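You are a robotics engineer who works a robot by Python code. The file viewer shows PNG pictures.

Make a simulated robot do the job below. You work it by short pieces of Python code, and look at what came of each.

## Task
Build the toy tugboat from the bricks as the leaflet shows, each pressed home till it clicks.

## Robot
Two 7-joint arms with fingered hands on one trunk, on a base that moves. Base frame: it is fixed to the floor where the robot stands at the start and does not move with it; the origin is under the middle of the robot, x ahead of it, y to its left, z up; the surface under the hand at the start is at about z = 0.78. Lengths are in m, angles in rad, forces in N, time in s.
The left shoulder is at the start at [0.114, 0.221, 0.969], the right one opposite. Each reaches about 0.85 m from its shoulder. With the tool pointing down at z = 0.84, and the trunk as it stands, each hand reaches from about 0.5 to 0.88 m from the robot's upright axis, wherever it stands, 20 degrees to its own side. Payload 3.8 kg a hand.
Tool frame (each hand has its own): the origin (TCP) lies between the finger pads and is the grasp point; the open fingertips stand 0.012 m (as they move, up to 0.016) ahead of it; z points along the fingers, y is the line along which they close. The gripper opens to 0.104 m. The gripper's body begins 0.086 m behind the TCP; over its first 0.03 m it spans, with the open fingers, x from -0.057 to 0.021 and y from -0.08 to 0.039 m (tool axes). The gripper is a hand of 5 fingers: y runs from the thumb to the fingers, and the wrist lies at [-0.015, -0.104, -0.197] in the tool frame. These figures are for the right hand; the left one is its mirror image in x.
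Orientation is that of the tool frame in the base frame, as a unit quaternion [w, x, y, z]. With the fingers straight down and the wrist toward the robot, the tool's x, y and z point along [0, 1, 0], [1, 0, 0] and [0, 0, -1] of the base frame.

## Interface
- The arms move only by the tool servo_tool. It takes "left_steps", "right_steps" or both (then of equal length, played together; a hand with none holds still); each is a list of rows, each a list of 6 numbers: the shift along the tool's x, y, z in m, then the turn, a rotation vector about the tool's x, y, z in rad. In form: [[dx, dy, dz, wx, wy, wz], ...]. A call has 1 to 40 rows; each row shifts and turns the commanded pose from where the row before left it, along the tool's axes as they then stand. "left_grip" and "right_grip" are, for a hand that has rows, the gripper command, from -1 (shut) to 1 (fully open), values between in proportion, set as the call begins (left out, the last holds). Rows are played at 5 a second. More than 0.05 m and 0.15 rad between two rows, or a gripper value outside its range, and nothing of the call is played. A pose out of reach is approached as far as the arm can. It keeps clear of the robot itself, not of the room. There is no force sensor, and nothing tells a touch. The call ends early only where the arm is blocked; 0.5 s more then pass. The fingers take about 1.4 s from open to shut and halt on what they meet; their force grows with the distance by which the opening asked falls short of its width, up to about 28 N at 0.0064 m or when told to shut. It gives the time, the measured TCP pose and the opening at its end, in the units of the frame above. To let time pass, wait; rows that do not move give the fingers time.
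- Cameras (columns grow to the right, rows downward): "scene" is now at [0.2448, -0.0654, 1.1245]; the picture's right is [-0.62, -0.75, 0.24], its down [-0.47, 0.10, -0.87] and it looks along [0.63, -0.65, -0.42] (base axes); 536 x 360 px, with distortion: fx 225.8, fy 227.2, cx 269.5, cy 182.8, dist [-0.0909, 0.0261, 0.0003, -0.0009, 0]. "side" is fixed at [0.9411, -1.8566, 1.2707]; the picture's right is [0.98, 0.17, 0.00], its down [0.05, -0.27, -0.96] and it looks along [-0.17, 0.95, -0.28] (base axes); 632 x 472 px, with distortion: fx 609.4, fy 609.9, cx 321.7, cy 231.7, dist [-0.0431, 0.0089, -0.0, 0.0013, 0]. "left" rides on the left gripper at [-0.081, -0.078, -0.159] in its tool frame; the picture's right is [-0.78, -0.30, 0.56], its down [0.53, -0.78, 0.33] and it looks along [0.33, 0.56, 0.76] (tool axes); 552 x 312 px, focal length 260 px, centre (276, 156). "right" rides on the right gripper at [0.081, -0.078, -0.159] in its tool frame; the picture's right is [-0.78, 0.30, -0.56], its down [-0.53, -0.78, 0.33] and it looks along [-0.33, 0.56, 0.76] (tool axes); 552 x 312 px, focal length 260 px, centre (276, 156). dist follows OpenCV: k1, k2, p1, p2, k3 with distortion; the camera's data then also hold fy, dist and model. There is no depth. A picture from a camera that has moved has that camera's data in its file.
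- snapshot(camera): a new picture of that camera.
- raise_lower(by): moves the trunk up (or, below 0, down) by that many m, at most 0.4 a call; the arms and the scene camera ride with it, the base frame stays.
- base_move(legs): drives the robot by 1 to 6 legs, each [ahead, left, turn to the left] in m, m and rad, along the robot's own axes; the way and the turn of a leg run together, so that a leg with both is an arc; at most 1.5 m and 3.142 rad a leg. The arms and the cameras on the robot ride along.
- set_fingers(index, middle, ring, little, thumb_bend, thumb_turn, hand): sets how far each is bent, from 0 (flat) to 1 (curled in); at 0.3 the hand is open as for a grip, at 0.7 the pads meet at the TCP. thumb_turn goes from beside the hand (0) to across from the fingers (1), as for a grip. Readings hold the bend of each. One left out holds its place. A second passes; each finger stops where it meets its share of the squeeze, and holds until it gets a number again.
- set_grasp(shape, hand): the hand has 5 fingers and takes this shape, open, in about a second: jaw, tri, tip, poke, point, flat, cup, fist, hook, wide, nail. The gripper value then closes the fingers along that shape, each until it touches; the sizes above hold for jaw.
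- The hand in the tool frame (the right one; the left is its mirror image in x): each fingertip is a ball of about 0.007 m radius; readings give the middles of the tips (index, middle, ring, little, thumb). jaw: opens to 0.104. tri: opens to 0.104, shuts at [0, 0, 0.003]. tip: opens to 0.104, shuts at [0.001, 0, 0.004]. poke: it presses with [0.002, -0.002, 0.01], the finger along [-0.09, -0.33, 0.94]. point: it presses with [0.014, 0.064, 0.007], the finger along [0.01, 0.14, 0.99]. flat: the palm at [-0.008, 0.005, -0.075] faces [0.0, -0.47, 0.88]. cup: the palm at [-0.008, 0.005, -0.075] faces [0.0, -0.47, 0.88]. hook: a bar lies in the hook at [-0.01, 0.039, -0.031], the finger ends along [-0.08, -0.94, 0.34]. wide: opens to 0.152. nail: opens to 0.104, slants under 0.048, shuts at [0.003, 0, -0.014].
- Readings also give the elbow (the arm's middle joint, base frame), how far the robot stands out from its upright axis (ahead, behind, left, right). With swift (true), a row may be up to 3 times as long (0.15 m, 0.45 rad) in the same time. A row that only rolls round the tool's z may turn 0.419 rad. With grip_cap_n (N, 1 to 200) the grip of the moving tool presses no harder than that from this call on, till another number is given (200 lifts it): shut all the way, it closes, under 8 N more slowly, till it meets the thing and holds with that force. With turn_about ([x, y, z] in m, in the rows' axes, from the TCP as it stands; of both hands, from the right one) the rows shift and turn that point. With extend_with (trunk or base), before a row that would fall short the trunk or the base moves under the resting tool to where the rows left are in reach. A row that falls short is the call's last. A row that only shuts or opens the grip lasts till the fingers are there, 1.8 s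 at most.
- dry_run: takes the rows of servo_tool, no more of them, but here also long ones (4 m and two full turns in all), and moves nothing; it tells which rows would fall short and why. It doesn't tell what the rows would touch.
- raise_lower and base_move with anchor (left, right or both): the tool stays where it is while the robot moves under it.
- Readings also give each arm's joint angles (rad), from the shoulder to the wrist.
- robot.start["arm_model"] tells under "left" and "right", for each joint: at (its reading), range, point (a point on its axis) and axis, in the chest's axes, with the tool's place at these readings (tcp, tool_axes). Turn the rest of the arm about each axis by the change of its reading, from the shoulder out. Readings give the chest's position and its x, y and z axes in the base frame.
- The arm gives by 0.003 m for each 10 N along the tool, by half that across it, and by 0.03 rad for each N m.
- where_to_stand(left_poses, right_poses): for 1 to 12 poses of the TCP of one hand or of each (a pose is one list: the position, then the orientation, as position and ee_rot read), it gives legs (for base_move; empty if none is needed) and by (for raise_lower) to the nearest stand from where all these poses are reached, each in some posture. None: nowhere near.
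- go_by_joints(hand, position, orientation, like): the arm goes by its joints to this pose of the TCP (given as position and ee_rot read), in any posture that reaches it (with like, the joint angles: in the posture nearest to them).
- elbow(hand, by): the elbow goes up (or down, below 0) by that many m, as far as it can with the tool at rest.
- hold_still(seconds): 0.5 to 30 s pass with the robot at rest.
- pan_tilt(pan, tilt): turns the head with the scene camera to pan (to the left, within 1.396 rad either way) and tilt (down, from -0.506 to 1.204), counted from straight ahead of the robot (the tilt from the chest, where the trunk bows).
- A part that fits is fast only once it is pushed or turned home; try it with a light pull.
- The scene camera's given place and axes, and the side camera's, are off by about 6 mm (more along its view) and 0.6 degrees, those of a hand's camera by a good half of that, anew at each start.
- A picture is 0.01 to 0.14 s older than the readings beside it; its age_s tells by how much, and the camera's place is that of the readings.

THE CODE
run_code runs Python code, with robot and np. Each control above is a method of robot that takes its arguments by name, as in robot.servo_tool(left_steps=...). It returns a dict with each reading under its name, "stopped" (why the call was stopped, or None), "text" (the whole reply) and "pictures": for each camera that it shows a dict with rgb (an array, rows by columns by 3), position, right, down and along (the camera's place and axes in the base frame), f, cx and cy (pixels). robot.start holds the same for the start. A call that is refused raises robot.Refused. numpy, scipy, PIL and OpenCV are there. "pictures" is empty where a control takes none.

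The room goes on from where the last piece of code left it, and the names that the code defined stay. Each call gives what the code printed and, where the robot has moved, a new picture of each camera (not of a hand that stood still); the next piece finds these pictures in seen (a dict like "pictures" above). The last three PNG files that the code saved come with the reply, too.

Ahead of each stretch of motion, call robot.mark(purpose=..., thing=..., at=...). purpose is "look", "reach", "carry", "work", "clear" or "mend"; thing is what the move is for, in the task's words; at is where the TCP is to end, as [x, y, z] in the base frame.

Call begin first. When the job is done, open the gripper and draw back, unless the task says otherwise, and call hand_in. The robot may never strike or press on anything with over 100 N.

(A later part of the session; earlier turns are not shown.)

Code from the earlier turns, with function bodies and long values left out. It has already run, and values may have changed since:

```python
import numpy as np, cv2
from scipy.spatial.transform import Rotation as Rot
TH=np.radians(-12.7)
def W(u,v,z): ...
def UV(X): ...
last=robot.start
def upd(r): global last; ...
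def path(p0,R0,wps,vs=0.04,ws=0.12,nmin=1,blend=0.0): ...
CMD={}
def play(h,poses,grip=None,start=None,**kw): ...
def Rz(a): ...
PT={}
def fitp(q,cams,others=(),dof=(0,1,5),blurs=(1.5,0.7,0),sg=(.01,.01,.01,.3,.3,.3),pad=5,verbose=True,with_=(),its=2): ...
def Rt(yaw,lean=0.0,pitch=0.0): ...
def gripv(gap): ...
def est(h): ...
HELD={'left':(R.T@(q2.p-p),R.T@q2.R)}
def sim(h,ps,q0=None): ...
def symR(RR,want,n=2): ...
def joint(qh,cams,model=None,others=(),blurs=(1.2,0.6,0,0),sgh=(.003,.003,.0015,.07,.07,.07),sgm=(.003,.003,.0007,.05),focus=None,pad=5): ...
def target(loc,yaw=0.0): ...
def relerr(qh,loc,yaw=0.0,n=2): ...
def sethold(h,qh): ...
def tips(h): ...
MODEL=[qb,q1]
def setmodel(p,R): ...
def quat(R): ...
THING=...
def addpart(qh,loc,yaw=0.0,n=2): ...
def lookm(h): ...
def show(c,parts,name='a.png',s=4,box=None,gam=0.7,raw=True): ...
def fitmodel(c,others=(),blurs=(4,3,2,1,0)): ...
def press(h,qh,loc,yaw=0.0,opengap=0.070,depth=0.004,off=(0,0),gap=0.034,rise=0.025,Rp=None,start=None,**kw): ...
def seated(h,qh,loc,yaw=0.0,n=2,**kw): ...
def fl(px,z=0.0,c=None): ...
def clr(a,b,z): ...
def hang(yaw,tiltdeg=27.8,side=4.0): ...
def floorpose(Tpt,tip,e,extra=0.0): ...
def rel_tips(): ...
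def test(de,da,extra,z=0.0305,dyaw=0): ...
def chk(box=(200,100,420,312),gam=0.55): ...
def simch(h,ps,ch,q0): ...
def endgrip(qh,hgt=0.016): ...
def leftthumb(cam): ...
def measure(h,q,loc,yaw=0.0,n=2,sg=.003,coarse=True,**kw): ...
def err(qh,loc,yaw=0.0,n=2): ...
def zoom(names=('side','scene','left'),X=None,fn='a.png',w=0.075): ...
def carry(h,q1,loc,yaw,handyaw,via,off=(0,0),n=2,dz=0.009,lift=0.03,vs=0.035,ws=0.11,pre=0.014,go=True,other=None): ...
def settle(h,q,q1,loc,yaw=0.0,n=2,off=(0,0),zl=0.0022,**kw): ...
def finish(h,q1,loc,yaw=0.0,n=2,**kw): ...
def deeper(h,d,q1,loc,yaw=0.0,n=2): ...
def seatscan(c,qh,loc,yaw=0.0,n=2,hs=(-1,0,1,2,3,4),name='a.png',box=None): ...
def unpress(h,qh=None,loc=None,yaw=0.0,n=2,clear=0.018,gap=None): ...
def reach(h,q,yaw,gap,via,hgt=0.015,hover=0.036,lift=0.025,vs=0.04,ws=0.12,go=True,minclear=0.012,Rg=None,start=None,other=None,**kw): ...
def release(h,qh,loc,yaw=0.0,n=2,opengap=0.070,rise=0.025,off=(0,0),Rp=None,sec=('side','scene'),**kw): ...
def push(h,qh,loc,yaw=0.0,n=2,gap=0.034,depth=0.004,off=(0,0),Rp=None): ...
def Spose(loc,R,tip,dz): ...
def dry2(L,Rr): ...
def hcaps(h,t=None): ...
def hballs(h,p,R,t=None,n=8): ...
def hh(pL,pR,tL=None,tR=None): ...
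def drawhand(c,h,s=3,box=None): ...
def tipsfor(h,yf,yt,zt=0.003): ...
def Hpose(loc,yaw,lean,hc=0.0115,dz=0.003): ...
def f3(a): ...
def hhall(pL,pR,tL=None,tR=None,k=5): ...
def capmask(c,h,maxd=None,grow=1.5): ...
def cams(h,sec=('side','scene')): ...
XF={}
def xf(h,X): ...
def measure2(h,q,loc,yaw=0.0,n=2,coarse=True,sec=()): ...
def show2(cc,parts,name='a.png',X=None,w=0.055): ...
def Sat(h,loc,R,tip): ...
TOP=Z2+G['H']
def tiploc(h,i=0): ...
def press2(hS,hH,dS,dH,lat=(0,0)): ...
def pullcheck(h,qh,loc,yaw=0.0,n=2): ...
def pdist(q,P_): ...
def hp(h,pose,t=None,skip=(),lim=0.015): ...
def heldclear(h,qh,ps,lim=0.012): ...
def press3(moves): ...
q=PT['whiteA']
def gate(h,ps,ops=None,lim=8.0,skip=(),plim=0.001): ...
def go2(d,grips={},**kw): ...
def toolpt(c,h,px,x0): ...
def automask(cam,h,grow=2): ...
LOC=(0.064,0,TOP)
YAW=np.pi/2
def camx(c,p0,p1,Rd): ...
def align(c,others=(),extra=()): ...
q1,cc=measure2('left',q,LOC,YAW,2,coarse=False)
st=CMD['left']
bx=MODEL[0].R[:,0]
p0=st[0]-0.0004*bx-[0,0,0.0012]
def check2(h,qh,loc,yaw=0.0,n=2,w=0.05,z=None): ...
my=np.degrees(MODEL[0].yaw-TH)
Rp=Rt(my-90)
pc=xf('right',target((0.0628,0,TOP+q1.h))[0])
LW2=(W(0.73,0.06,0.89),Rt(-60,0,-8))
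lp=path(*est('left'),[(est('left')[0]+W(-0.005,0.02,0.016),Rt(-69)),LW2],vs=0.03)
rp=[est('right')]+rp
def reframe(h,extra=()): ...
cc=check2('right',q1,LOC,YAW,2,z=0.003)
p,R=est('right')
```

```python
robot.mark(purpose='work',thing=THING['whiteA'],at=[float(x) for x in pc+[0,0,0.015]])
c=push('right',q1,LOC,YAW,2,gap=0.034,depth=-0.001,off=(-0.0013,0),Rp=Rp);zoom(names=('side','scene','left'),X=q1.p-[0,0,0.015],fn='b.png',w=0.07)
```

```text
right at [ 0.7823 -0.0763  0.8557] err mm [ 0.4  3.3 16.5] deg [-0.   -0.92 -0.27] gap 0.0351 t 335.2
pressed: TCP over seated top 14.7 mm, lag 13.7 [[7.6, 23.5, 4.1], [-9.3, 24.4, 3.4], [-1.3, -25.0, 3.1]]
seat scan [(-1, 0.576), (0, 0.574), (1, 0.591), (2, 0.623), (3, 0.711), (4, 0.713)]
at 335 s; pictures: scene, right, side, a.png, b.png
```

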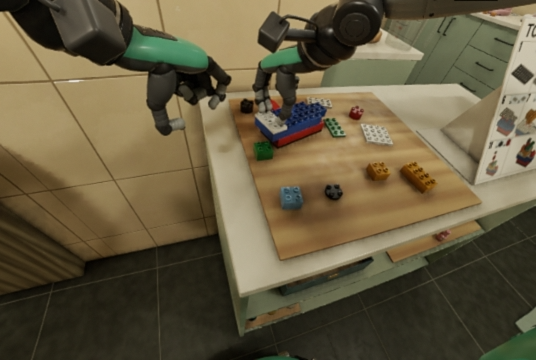

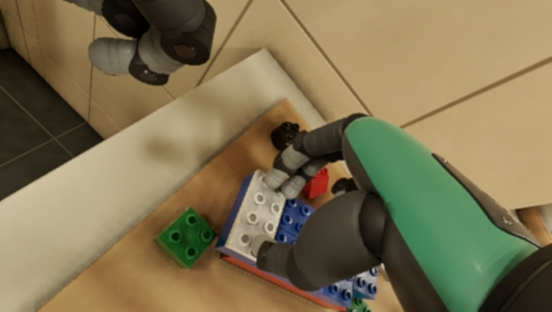

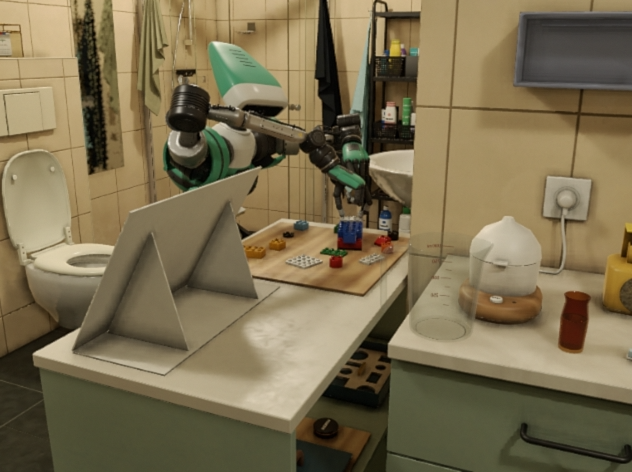

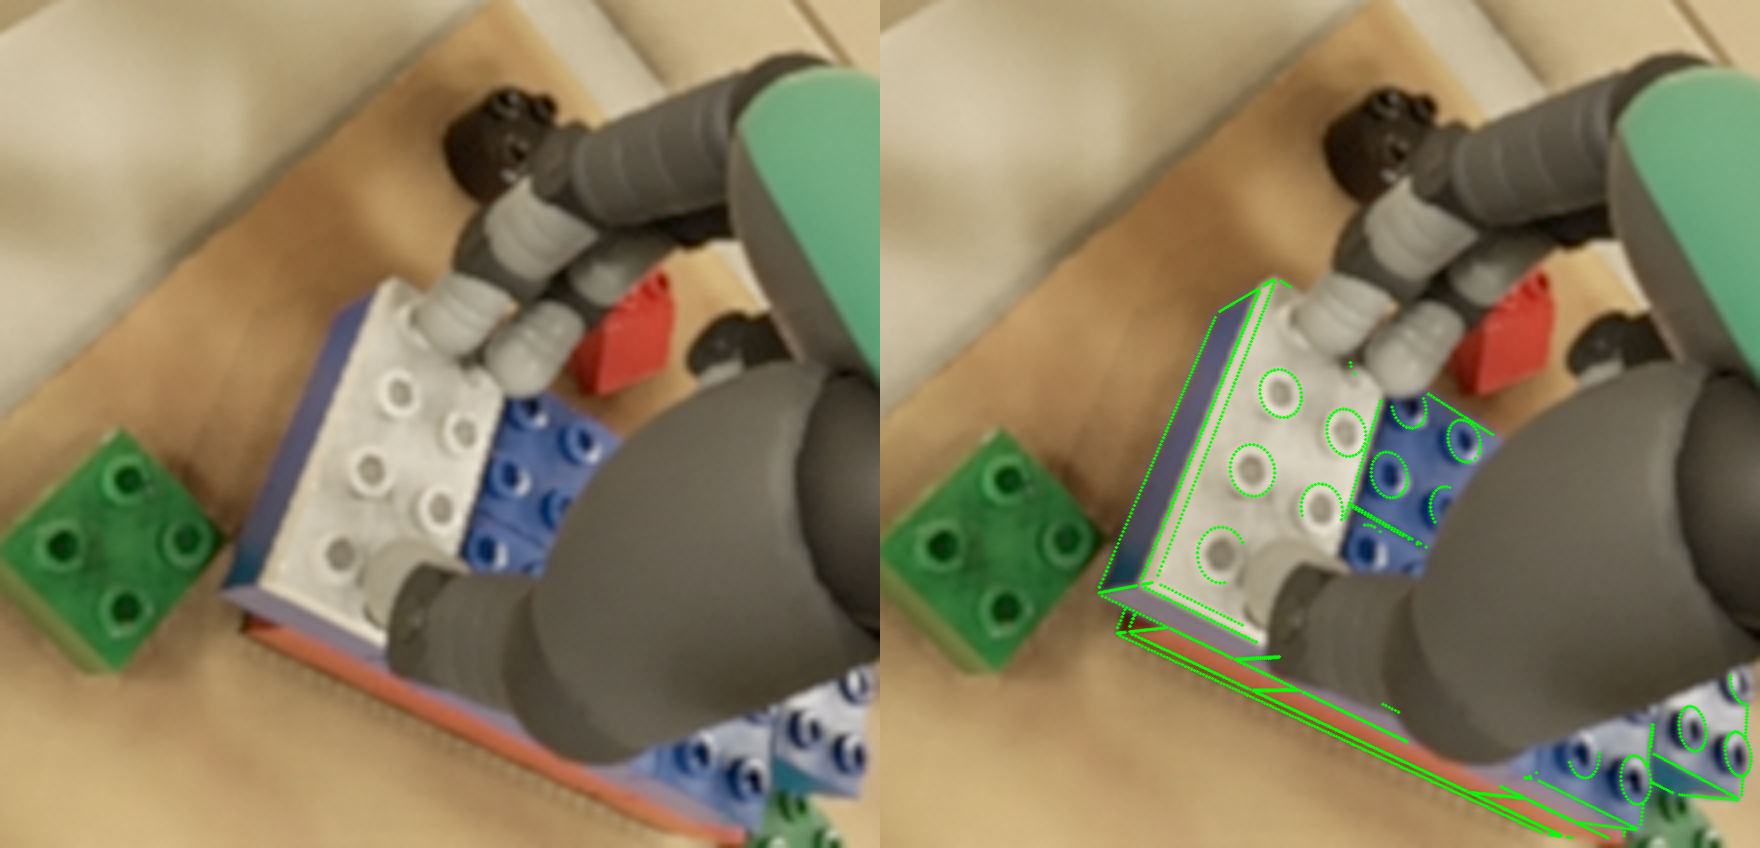

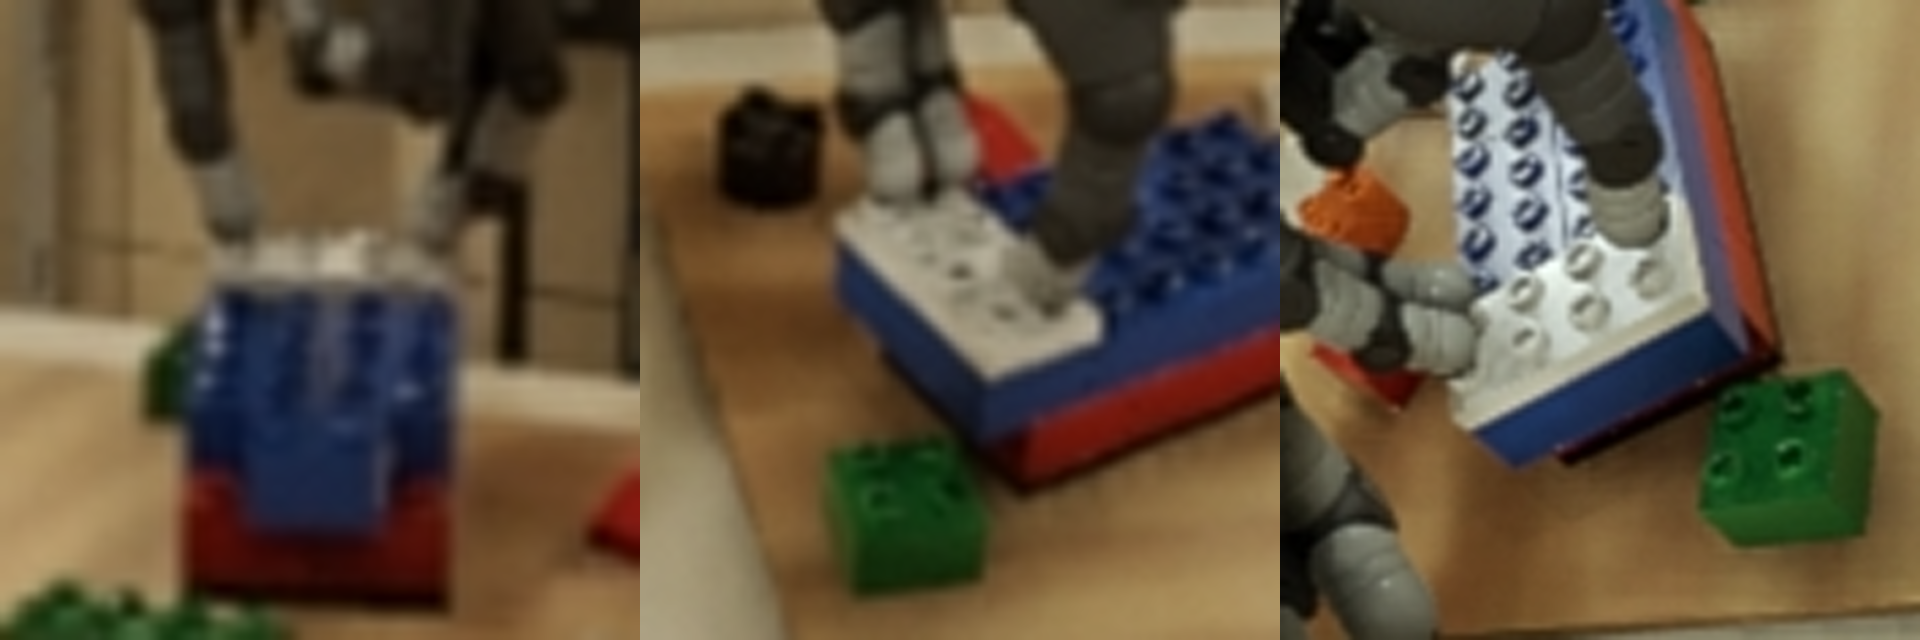

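```python
c=unpress('right',q1,LOC,YAW,2);cc=check2('right',q1,LOC,YAW,2,z=0.001)
```

```text
right at [ 0.7831 -0.0779  0.8697] err mm [ 1.2  1.6 -1.2] deg [-0.17 -0.3  -0.11] gap 0.0361 t 337.1
[[9.3, 25.1, 4.6], [-9.2, 25.6, 3.2], [-0.2, -25.0, 2.8]]
base uv [ 0.8014 -0.1385  0.787 ] yaw 108.17 | moved mm [0.23 0.73 0.  ] deg [0.   0.   0.25] | sd [0.02 0.02 0.03] cost [0.62]
seat scan [(-1, 0.544), (0, 0.531), (1, 0.542), (2, 0.567), (3, 0.597), (4, 0.697)]
align left [ 4.3  1.3 -4. ] [ 0.07 -0.14 -0.2 ] 1.02
model [ 0.8016 -0.139   0.7879] 107.95 moved [ 0.2  -0.43  0.4 ] -0.15 | held moved [ 0.31 -0.25 -0.85] [-0.75 -0.27 -0.02] sd [0.03 0.02 0.05] [0.07 0.06 0.03] cams [ 1.5 -1. ] [0.53, 1.01]
whiteA vs seat (model axes) mm [ 0.1   0.01 -0.25] deg [-0.02  0.8   0.13]
at 337 s; pictures: scene, right, side, b.png, a.png
```

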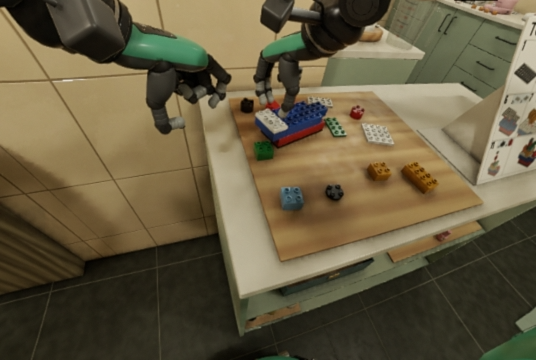

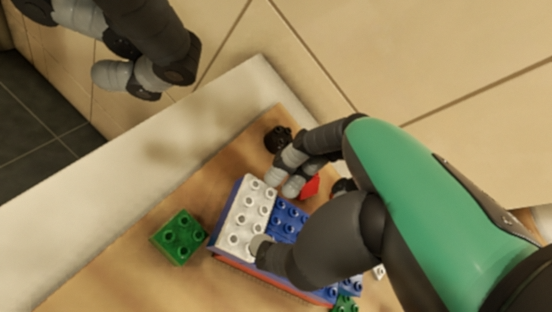

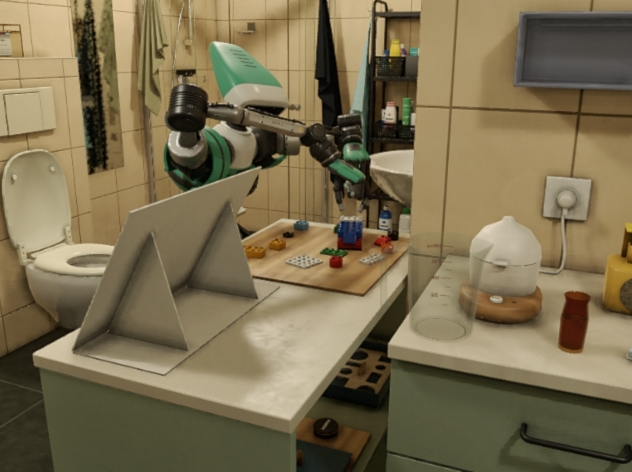

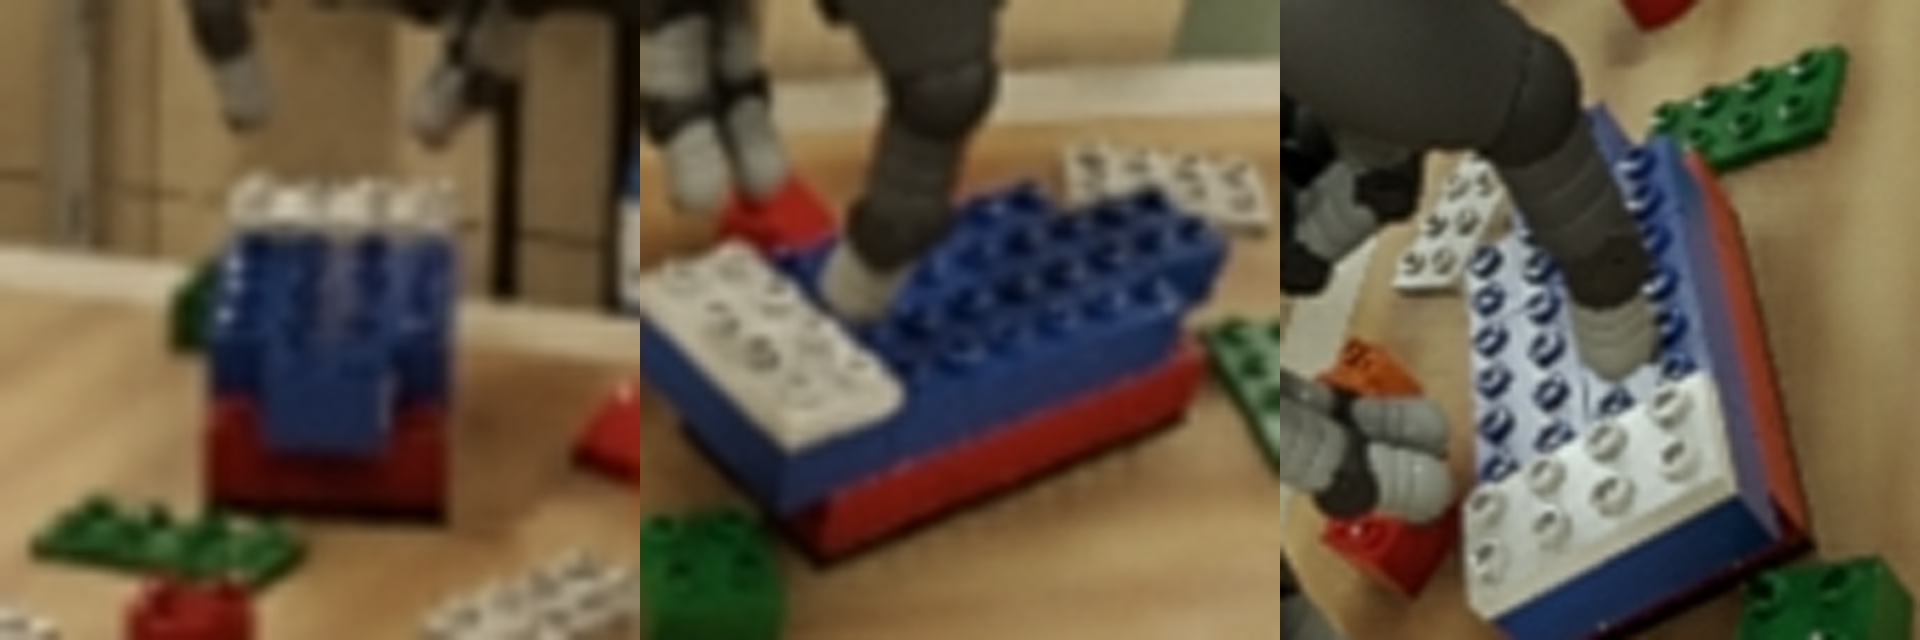

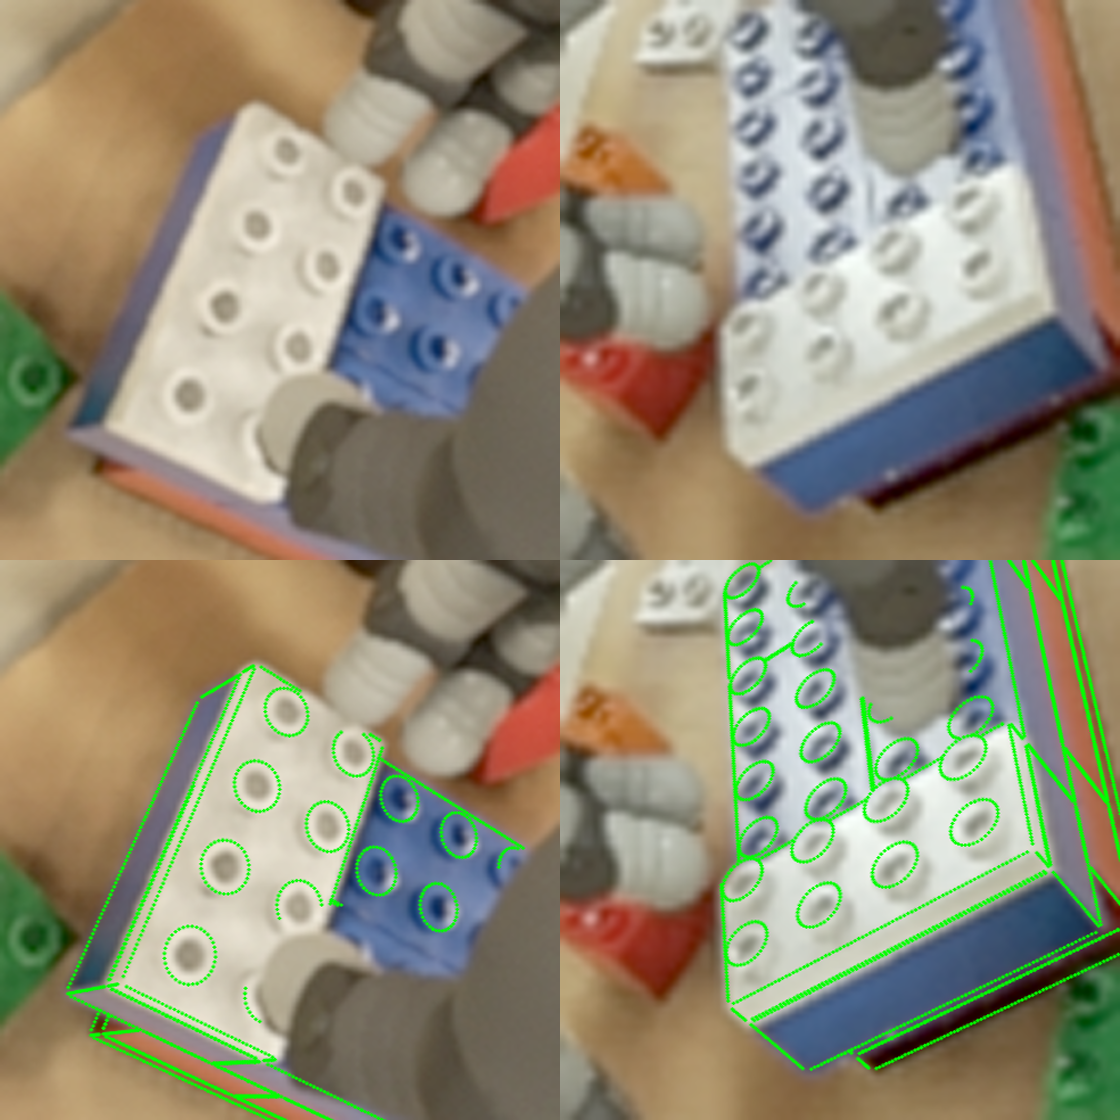

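```python
addpart(q1,LOC,YAW,2);q=PT['white4'];yb=(np.degrees(q.yaw-TH)+45)%90-45;Rg=Rt(yb,0,-8);ey=Rt(yb)[:,1]
ti=np.array([0.0007,0.0284,-0.0137]);pg=q.p+0.0155*ey+[0,0,0.0163]-Rg@ti;print(UV(pg))
st=est('right');ps=path(*st,[(W(0.775,-0.20,0.868),Rt(0,0,-3)),(pg+[0,0,0.04],Rg),(pg+[0,0,0.024],Rg)],vs=0.036)
tn=np.array([[0.0007,0.0284,-0.0137],[-0.009,-0.0046,-0.047],[-0.025,-0.007,-0.055],[-0.036,-0.009,-0.062],[0.0007,-0.0296,-0.0145]])
print(hp('right',(pg,Rg),tn,skip=('white4',)));s_,qq=sim('right',ps+[(pg,Rg)]);print(s_[:,1:3].min(0).round(3),qq.round(2),[hp('right',p_,tn,lim=0.006) for p_ in ps])
robot.mark(purpose='reach',thing=THING['white4'],at=[float(x) for x in pg])
r=upd(robot.set_grasp(shape='nail',hand='right'))
go2({'right':(st,ps)},{'right':0.043})
c=lookm('right');fitp(q,c,blurs=(3,2,1,0),its=3);show(c,[q])
```

```text
[ 0.7463 -0.3334  0.7858]
[]
[0.108 0.11 ] [ 0.21  1.19  0.31  2.11  0.8  -1.29  0.73] [[], [], [], [], [], [], [], [], [], []]
right [ 0.7473 -0.3317  0.8091] err [ 1.   1.7 -0.6] [[1.4, 28.5, -14.9], [-8.9, -3.6, -46.8], [0.5, -29.5, -15.3]] 0.0427 t 340.7
white4 uv [ 0.7554 -0.3376  0.787 ] yaw -19.42 | moved mm [-1.15 -1.32  0.  ] deg [ 0.    0.   -0.06] | sd [0.01 0.01 0.03] cost [0.89]
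at 341 s; pictures: scene, right, side, a.png
```

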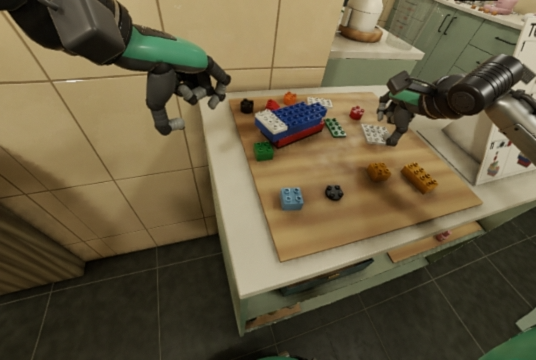

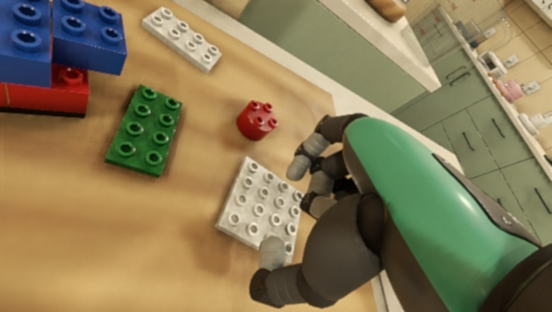

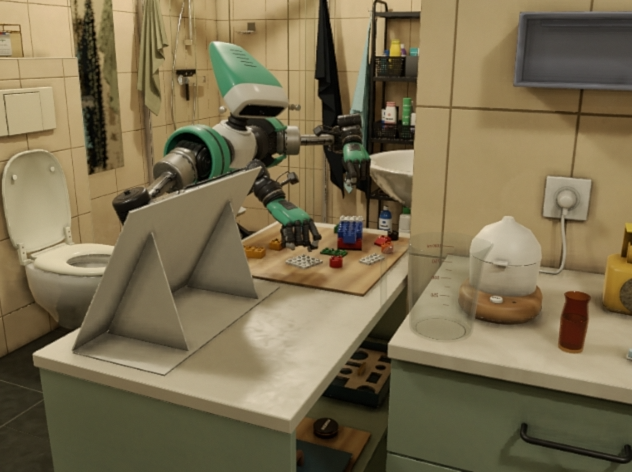

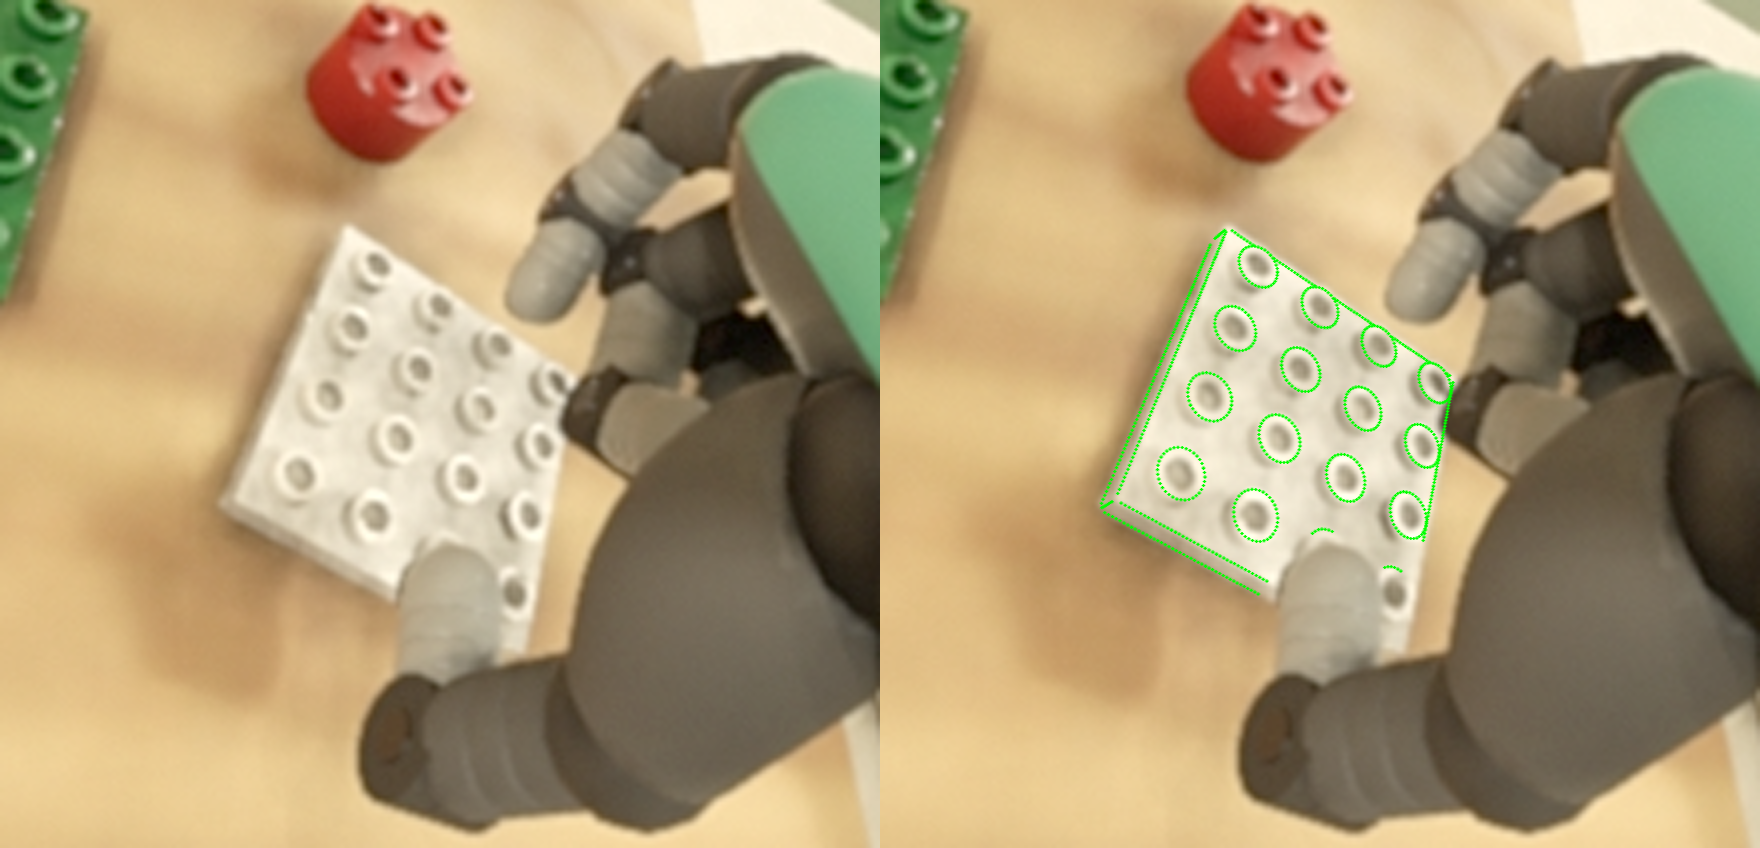

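```python
print('elbow',UV(last['right_elbow']),np.round(last['right_joint angles'],2),sim('right',[est('right')])[0].round(3))
def tipsin(h,a):
    p,R=est(h);t=np.array(last[h+'_fingertips'])[[0,4]];ex=Rt(yb)[:,0];ey=Rt(yb)[:,1]
    return np.round(((p+t@R.T-a.p)@np.array([ex,ey,[0,0,1]]).T)*1e3,1).tolist()
ti=np.array([0.001,0.0285,-0.0145]);yb=(np.degrees(q.yaw-TH)+45)%90-45;Rg=Rt(yb,0,-8);ey=Rt(yb)[:,1]
pg=q.p+0.0155*ey+[0,0,0.0163]-Rg@ti;st=est('right')
play('right',[(np.r_[pg[:2],z],Rg) for z in (st[0][2]-0.005,pg[2]+0.009,pg[2]+0.006)],start=st)
c=lookm('right');fitp(q,c,blurs=(1.5,0.7,0),dof=(0,1,2,5),sg=(.01,.01,.002,.3,.3,.3));print(tipsin('right',q));show(c,[q])
```

```text
elbow [ 0.3209 -0.4055  0.8944] [ 0.24  1.25  0.33  2.11  0.86 -1.3   0.75] [[ 0.     0.111  0.116  0.321 -0.407  0.892]]
right at [ 0.7472 -0.3363  0.7915] err mm [ 2.2 -1.3  0.5] deg [-0.39 -0.07  0.01] gap 0.0427 t 341.7
white4 uv [ 0.7551 -0.3364  0.7891] yaw -19.58 | moved mm [-0.31  1.21  2.12] deg [ 0.    0.   -0.15] | sd [0.03 0.06 0.07 0.04] cost [0.83]
[[-0.7, 17.2, 21.3], [-1.6, -40.3, 13.5]]
at 342 s; pictures: scene, right, side, a.png
```

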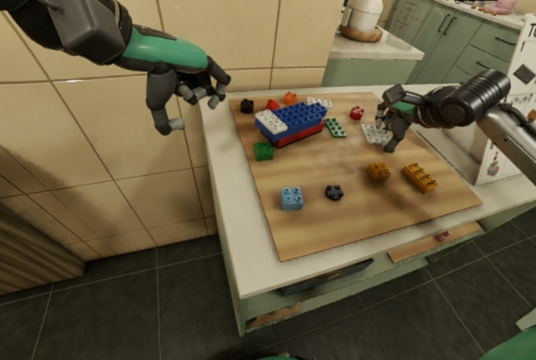

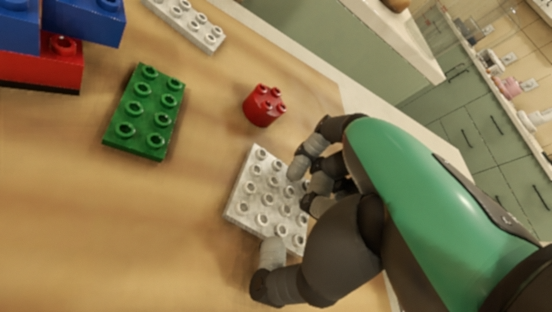

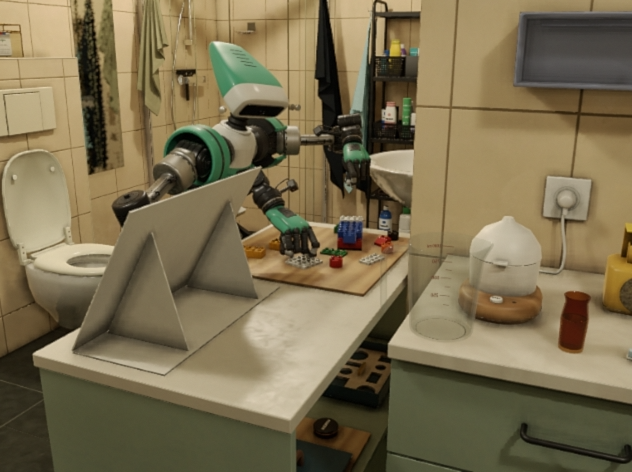

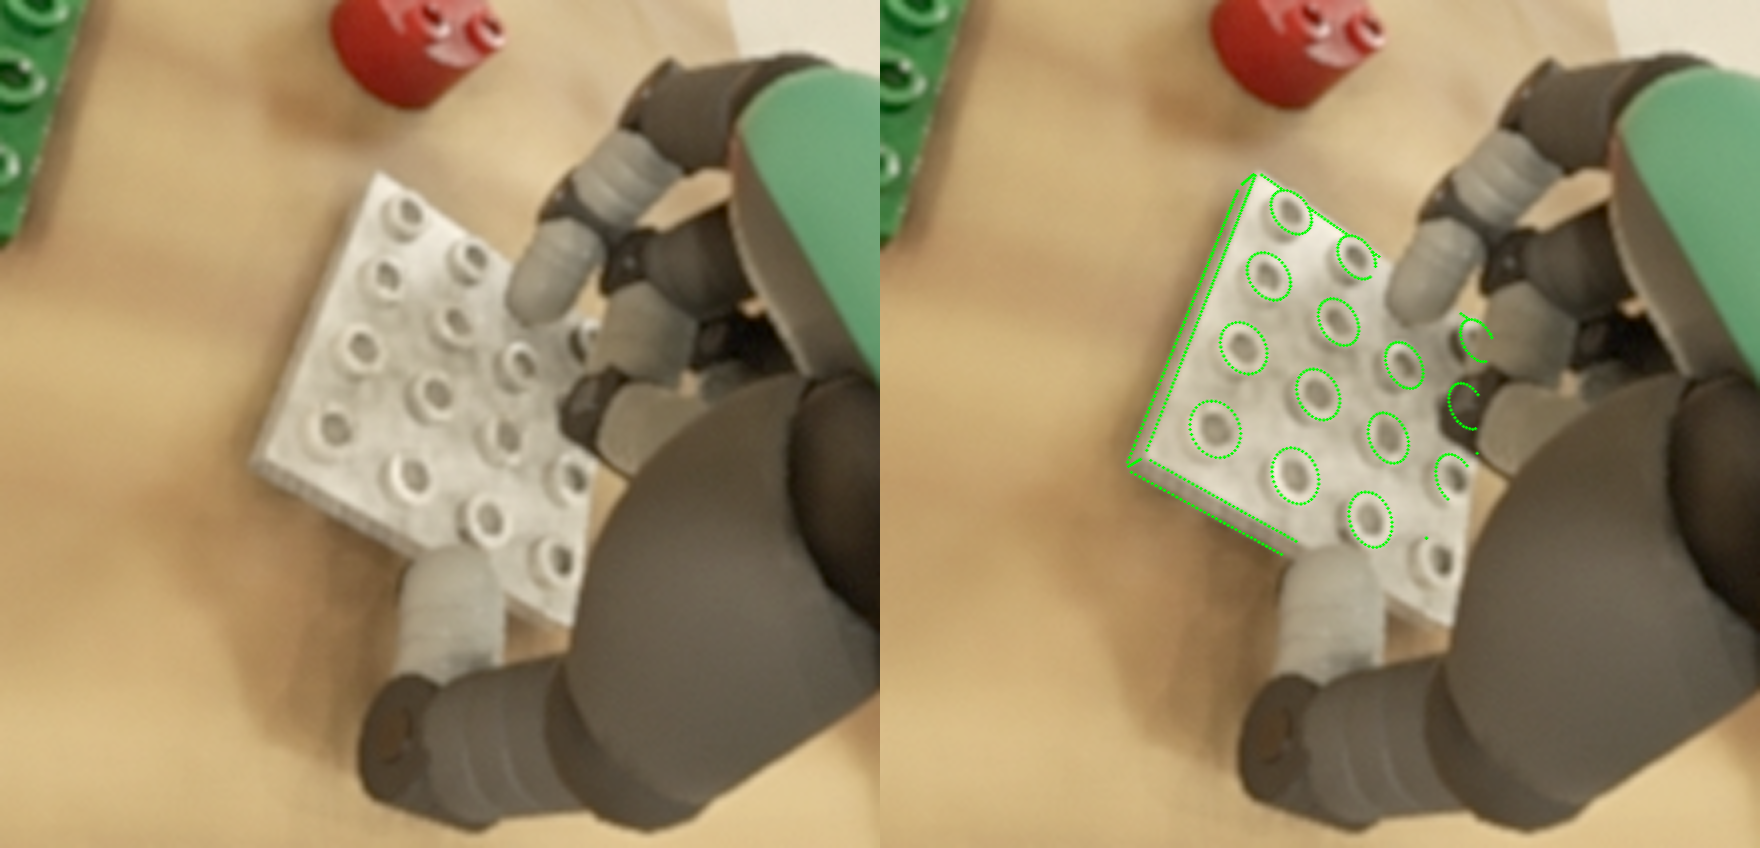

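```python
st=CMD['right'];ex=Rt(yb)[:,0];o=0.001*ex-0.0013*ey
play('right',[(st[0]+o-[0,0,z],Rg) for z in (0.0005,0.0035,0.0062,0.0076)],start=st)
c=lookm('right');fitp(q,c,blurs=(1.5,0.7,0),dof=(0,1,2,5),sg=(.01,.01,.002,.3,.3,.3));print(tipsin('right',q),'lag',np.round(UV(est('right')[0]-CMD['right'][0])*1e3,1));show(c,[q]);zoom(names=('side','scene'),X=q.p+[0,0,0.01],fn='b.png',w=0.06)
```

```text
right at [ 0.7443 -0.3331  0.786 ] err mm [0.2 0.5 2.6] deg [-0.3  -0.   -0.09] gap 0.0427 t 342.8
white4 uv [ 0.7545 -0.3358  0.7885] yaw -19.65 | moved mm [-0.67  0.55 -0.6 ] deg [ 0.    0.   -0.08] | sd [0.03 0.07 0.08 0.05] cost [0.85]
[[0.5, 15.8, 14.4], [-0.4, -41.7, 6.7]] lag [0.3 0.3 0.8]
at 343 s; pictures: scene, right, side, a.png, b.png
```

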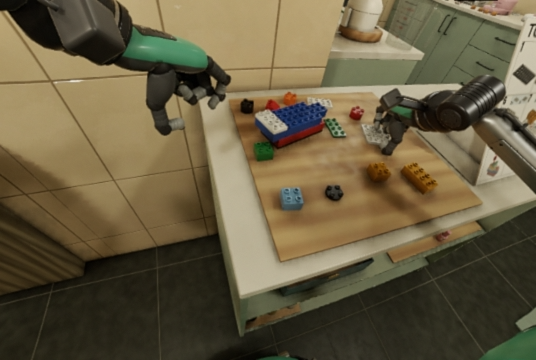

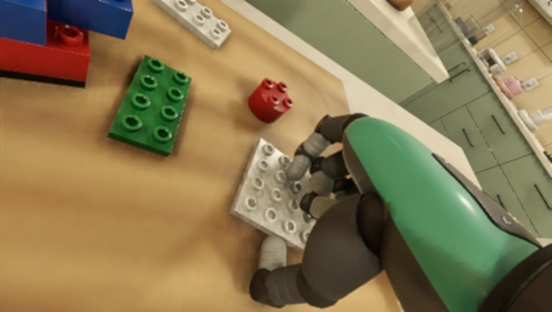

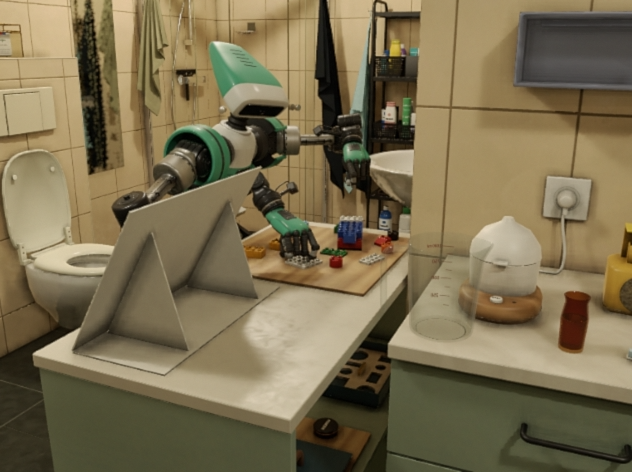

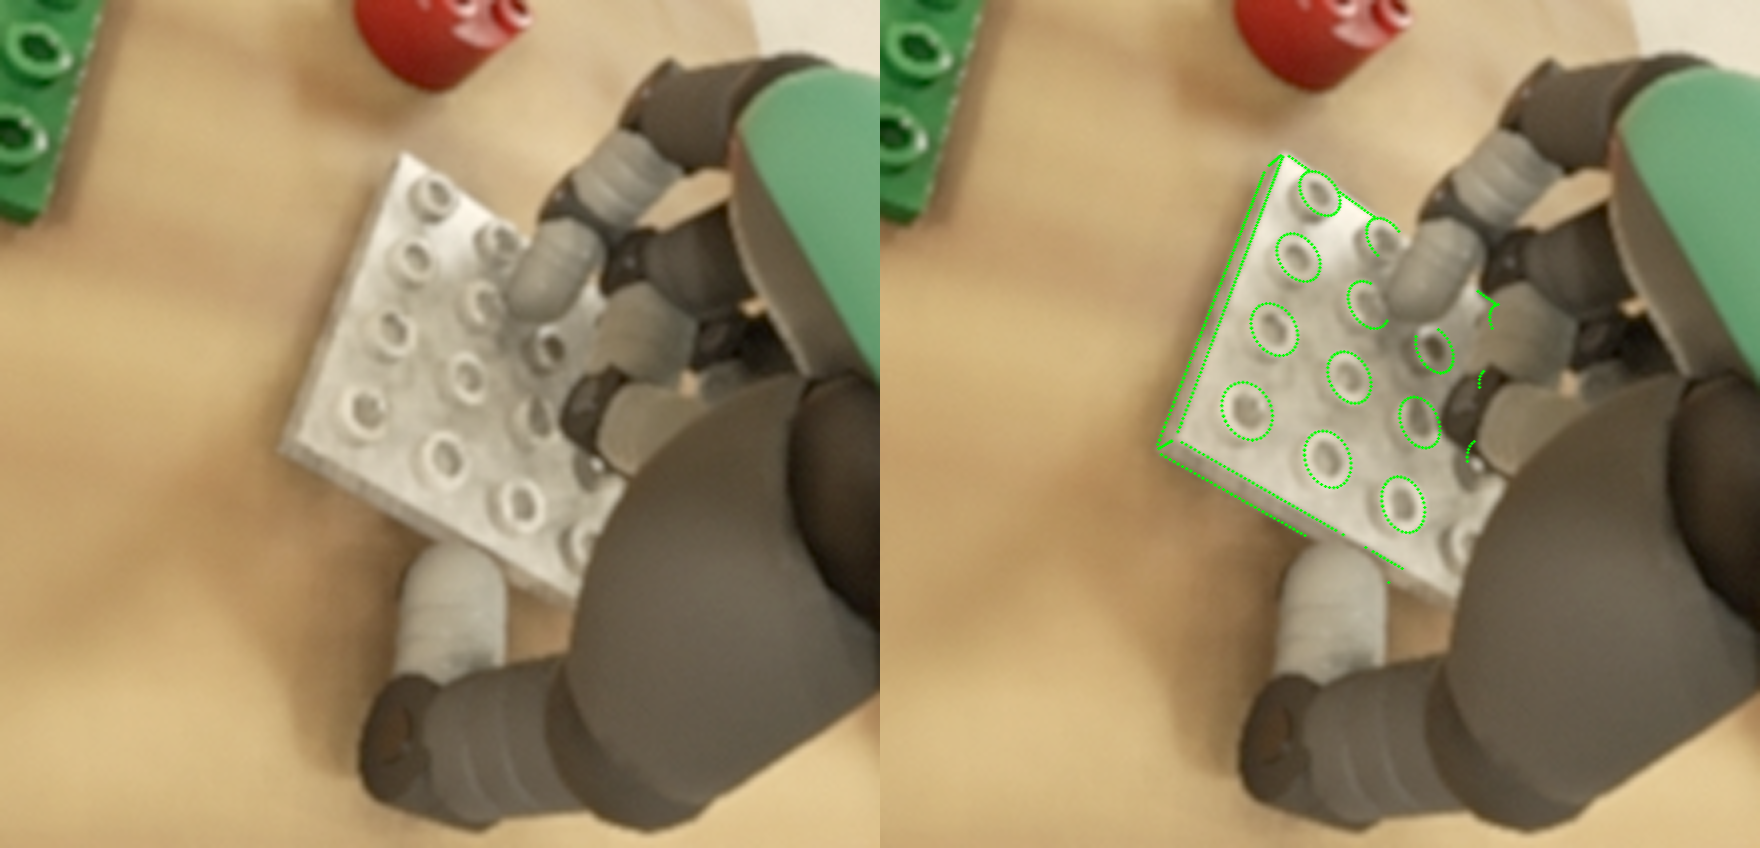

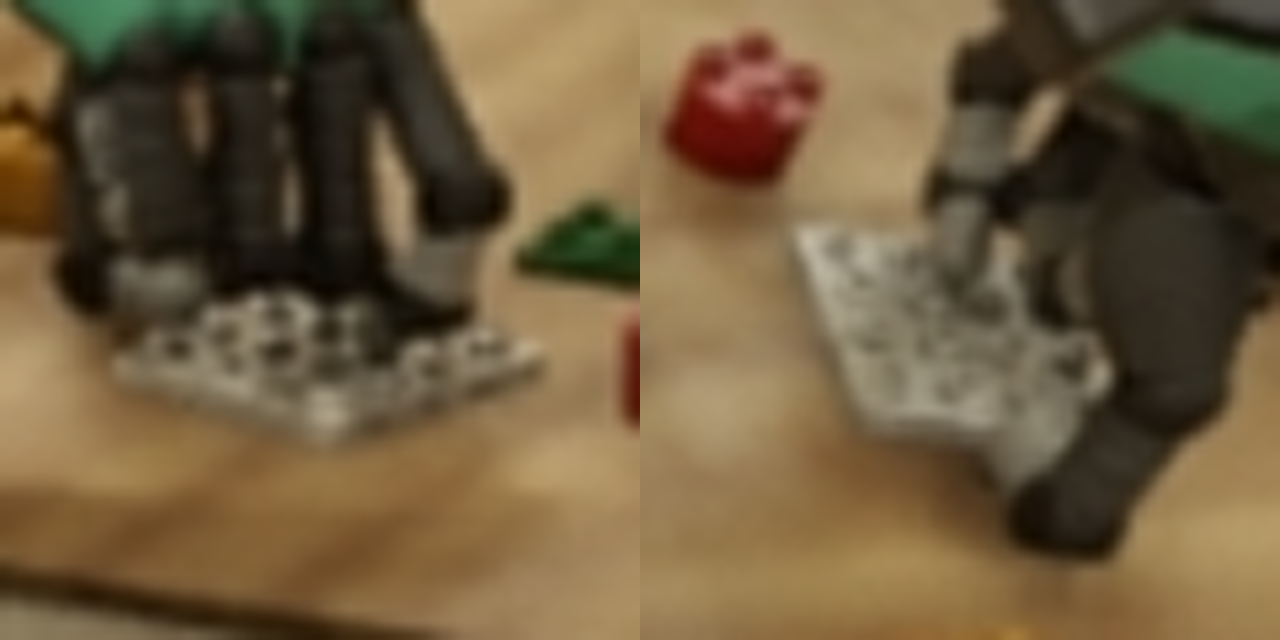

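```python
st=CMD['right'];play('right',[(st[0]-[0,0,0.001],Rg)]*7,-1,start=st,grip_cap_n=5);print(tips('right'))
c=lookm('right');q1=q.copy();fitp(q1,c,dof=range(6),sg=(.003,.003,.002,.1,.1,.1),blurs=(2.5,1.5,0.7,0),its=3);sethold('right',q1);print(tipsin('right',q1));show(c,[q1])
```

```text
right at [ 0.7437 -0.334   0.7849] err mm [-0.4 -0.4  2.5] deg [-0.23 -0.25 -0.08] gap 0.0372 t 344.3
[[1.9, 25.8, -14.1], [-9.2, -4.4, -55.5], [0.5, -28.1, -15.4]]
white4 uv [ 0.7548 -0.3393  0.7872] yaw -20.28 | moved mm [ 0.34 -3.45 -1.31] deg [-1.11  2.39 -0.59] | sd [0.12 0.23 0.24 0.21 0.17 0.11] cost [1.02]
[[2.7, 11.1, 15.4], [1.3, -42.4, 9.2]]
at 344 s; pictures: scene, right, side, a.png
```

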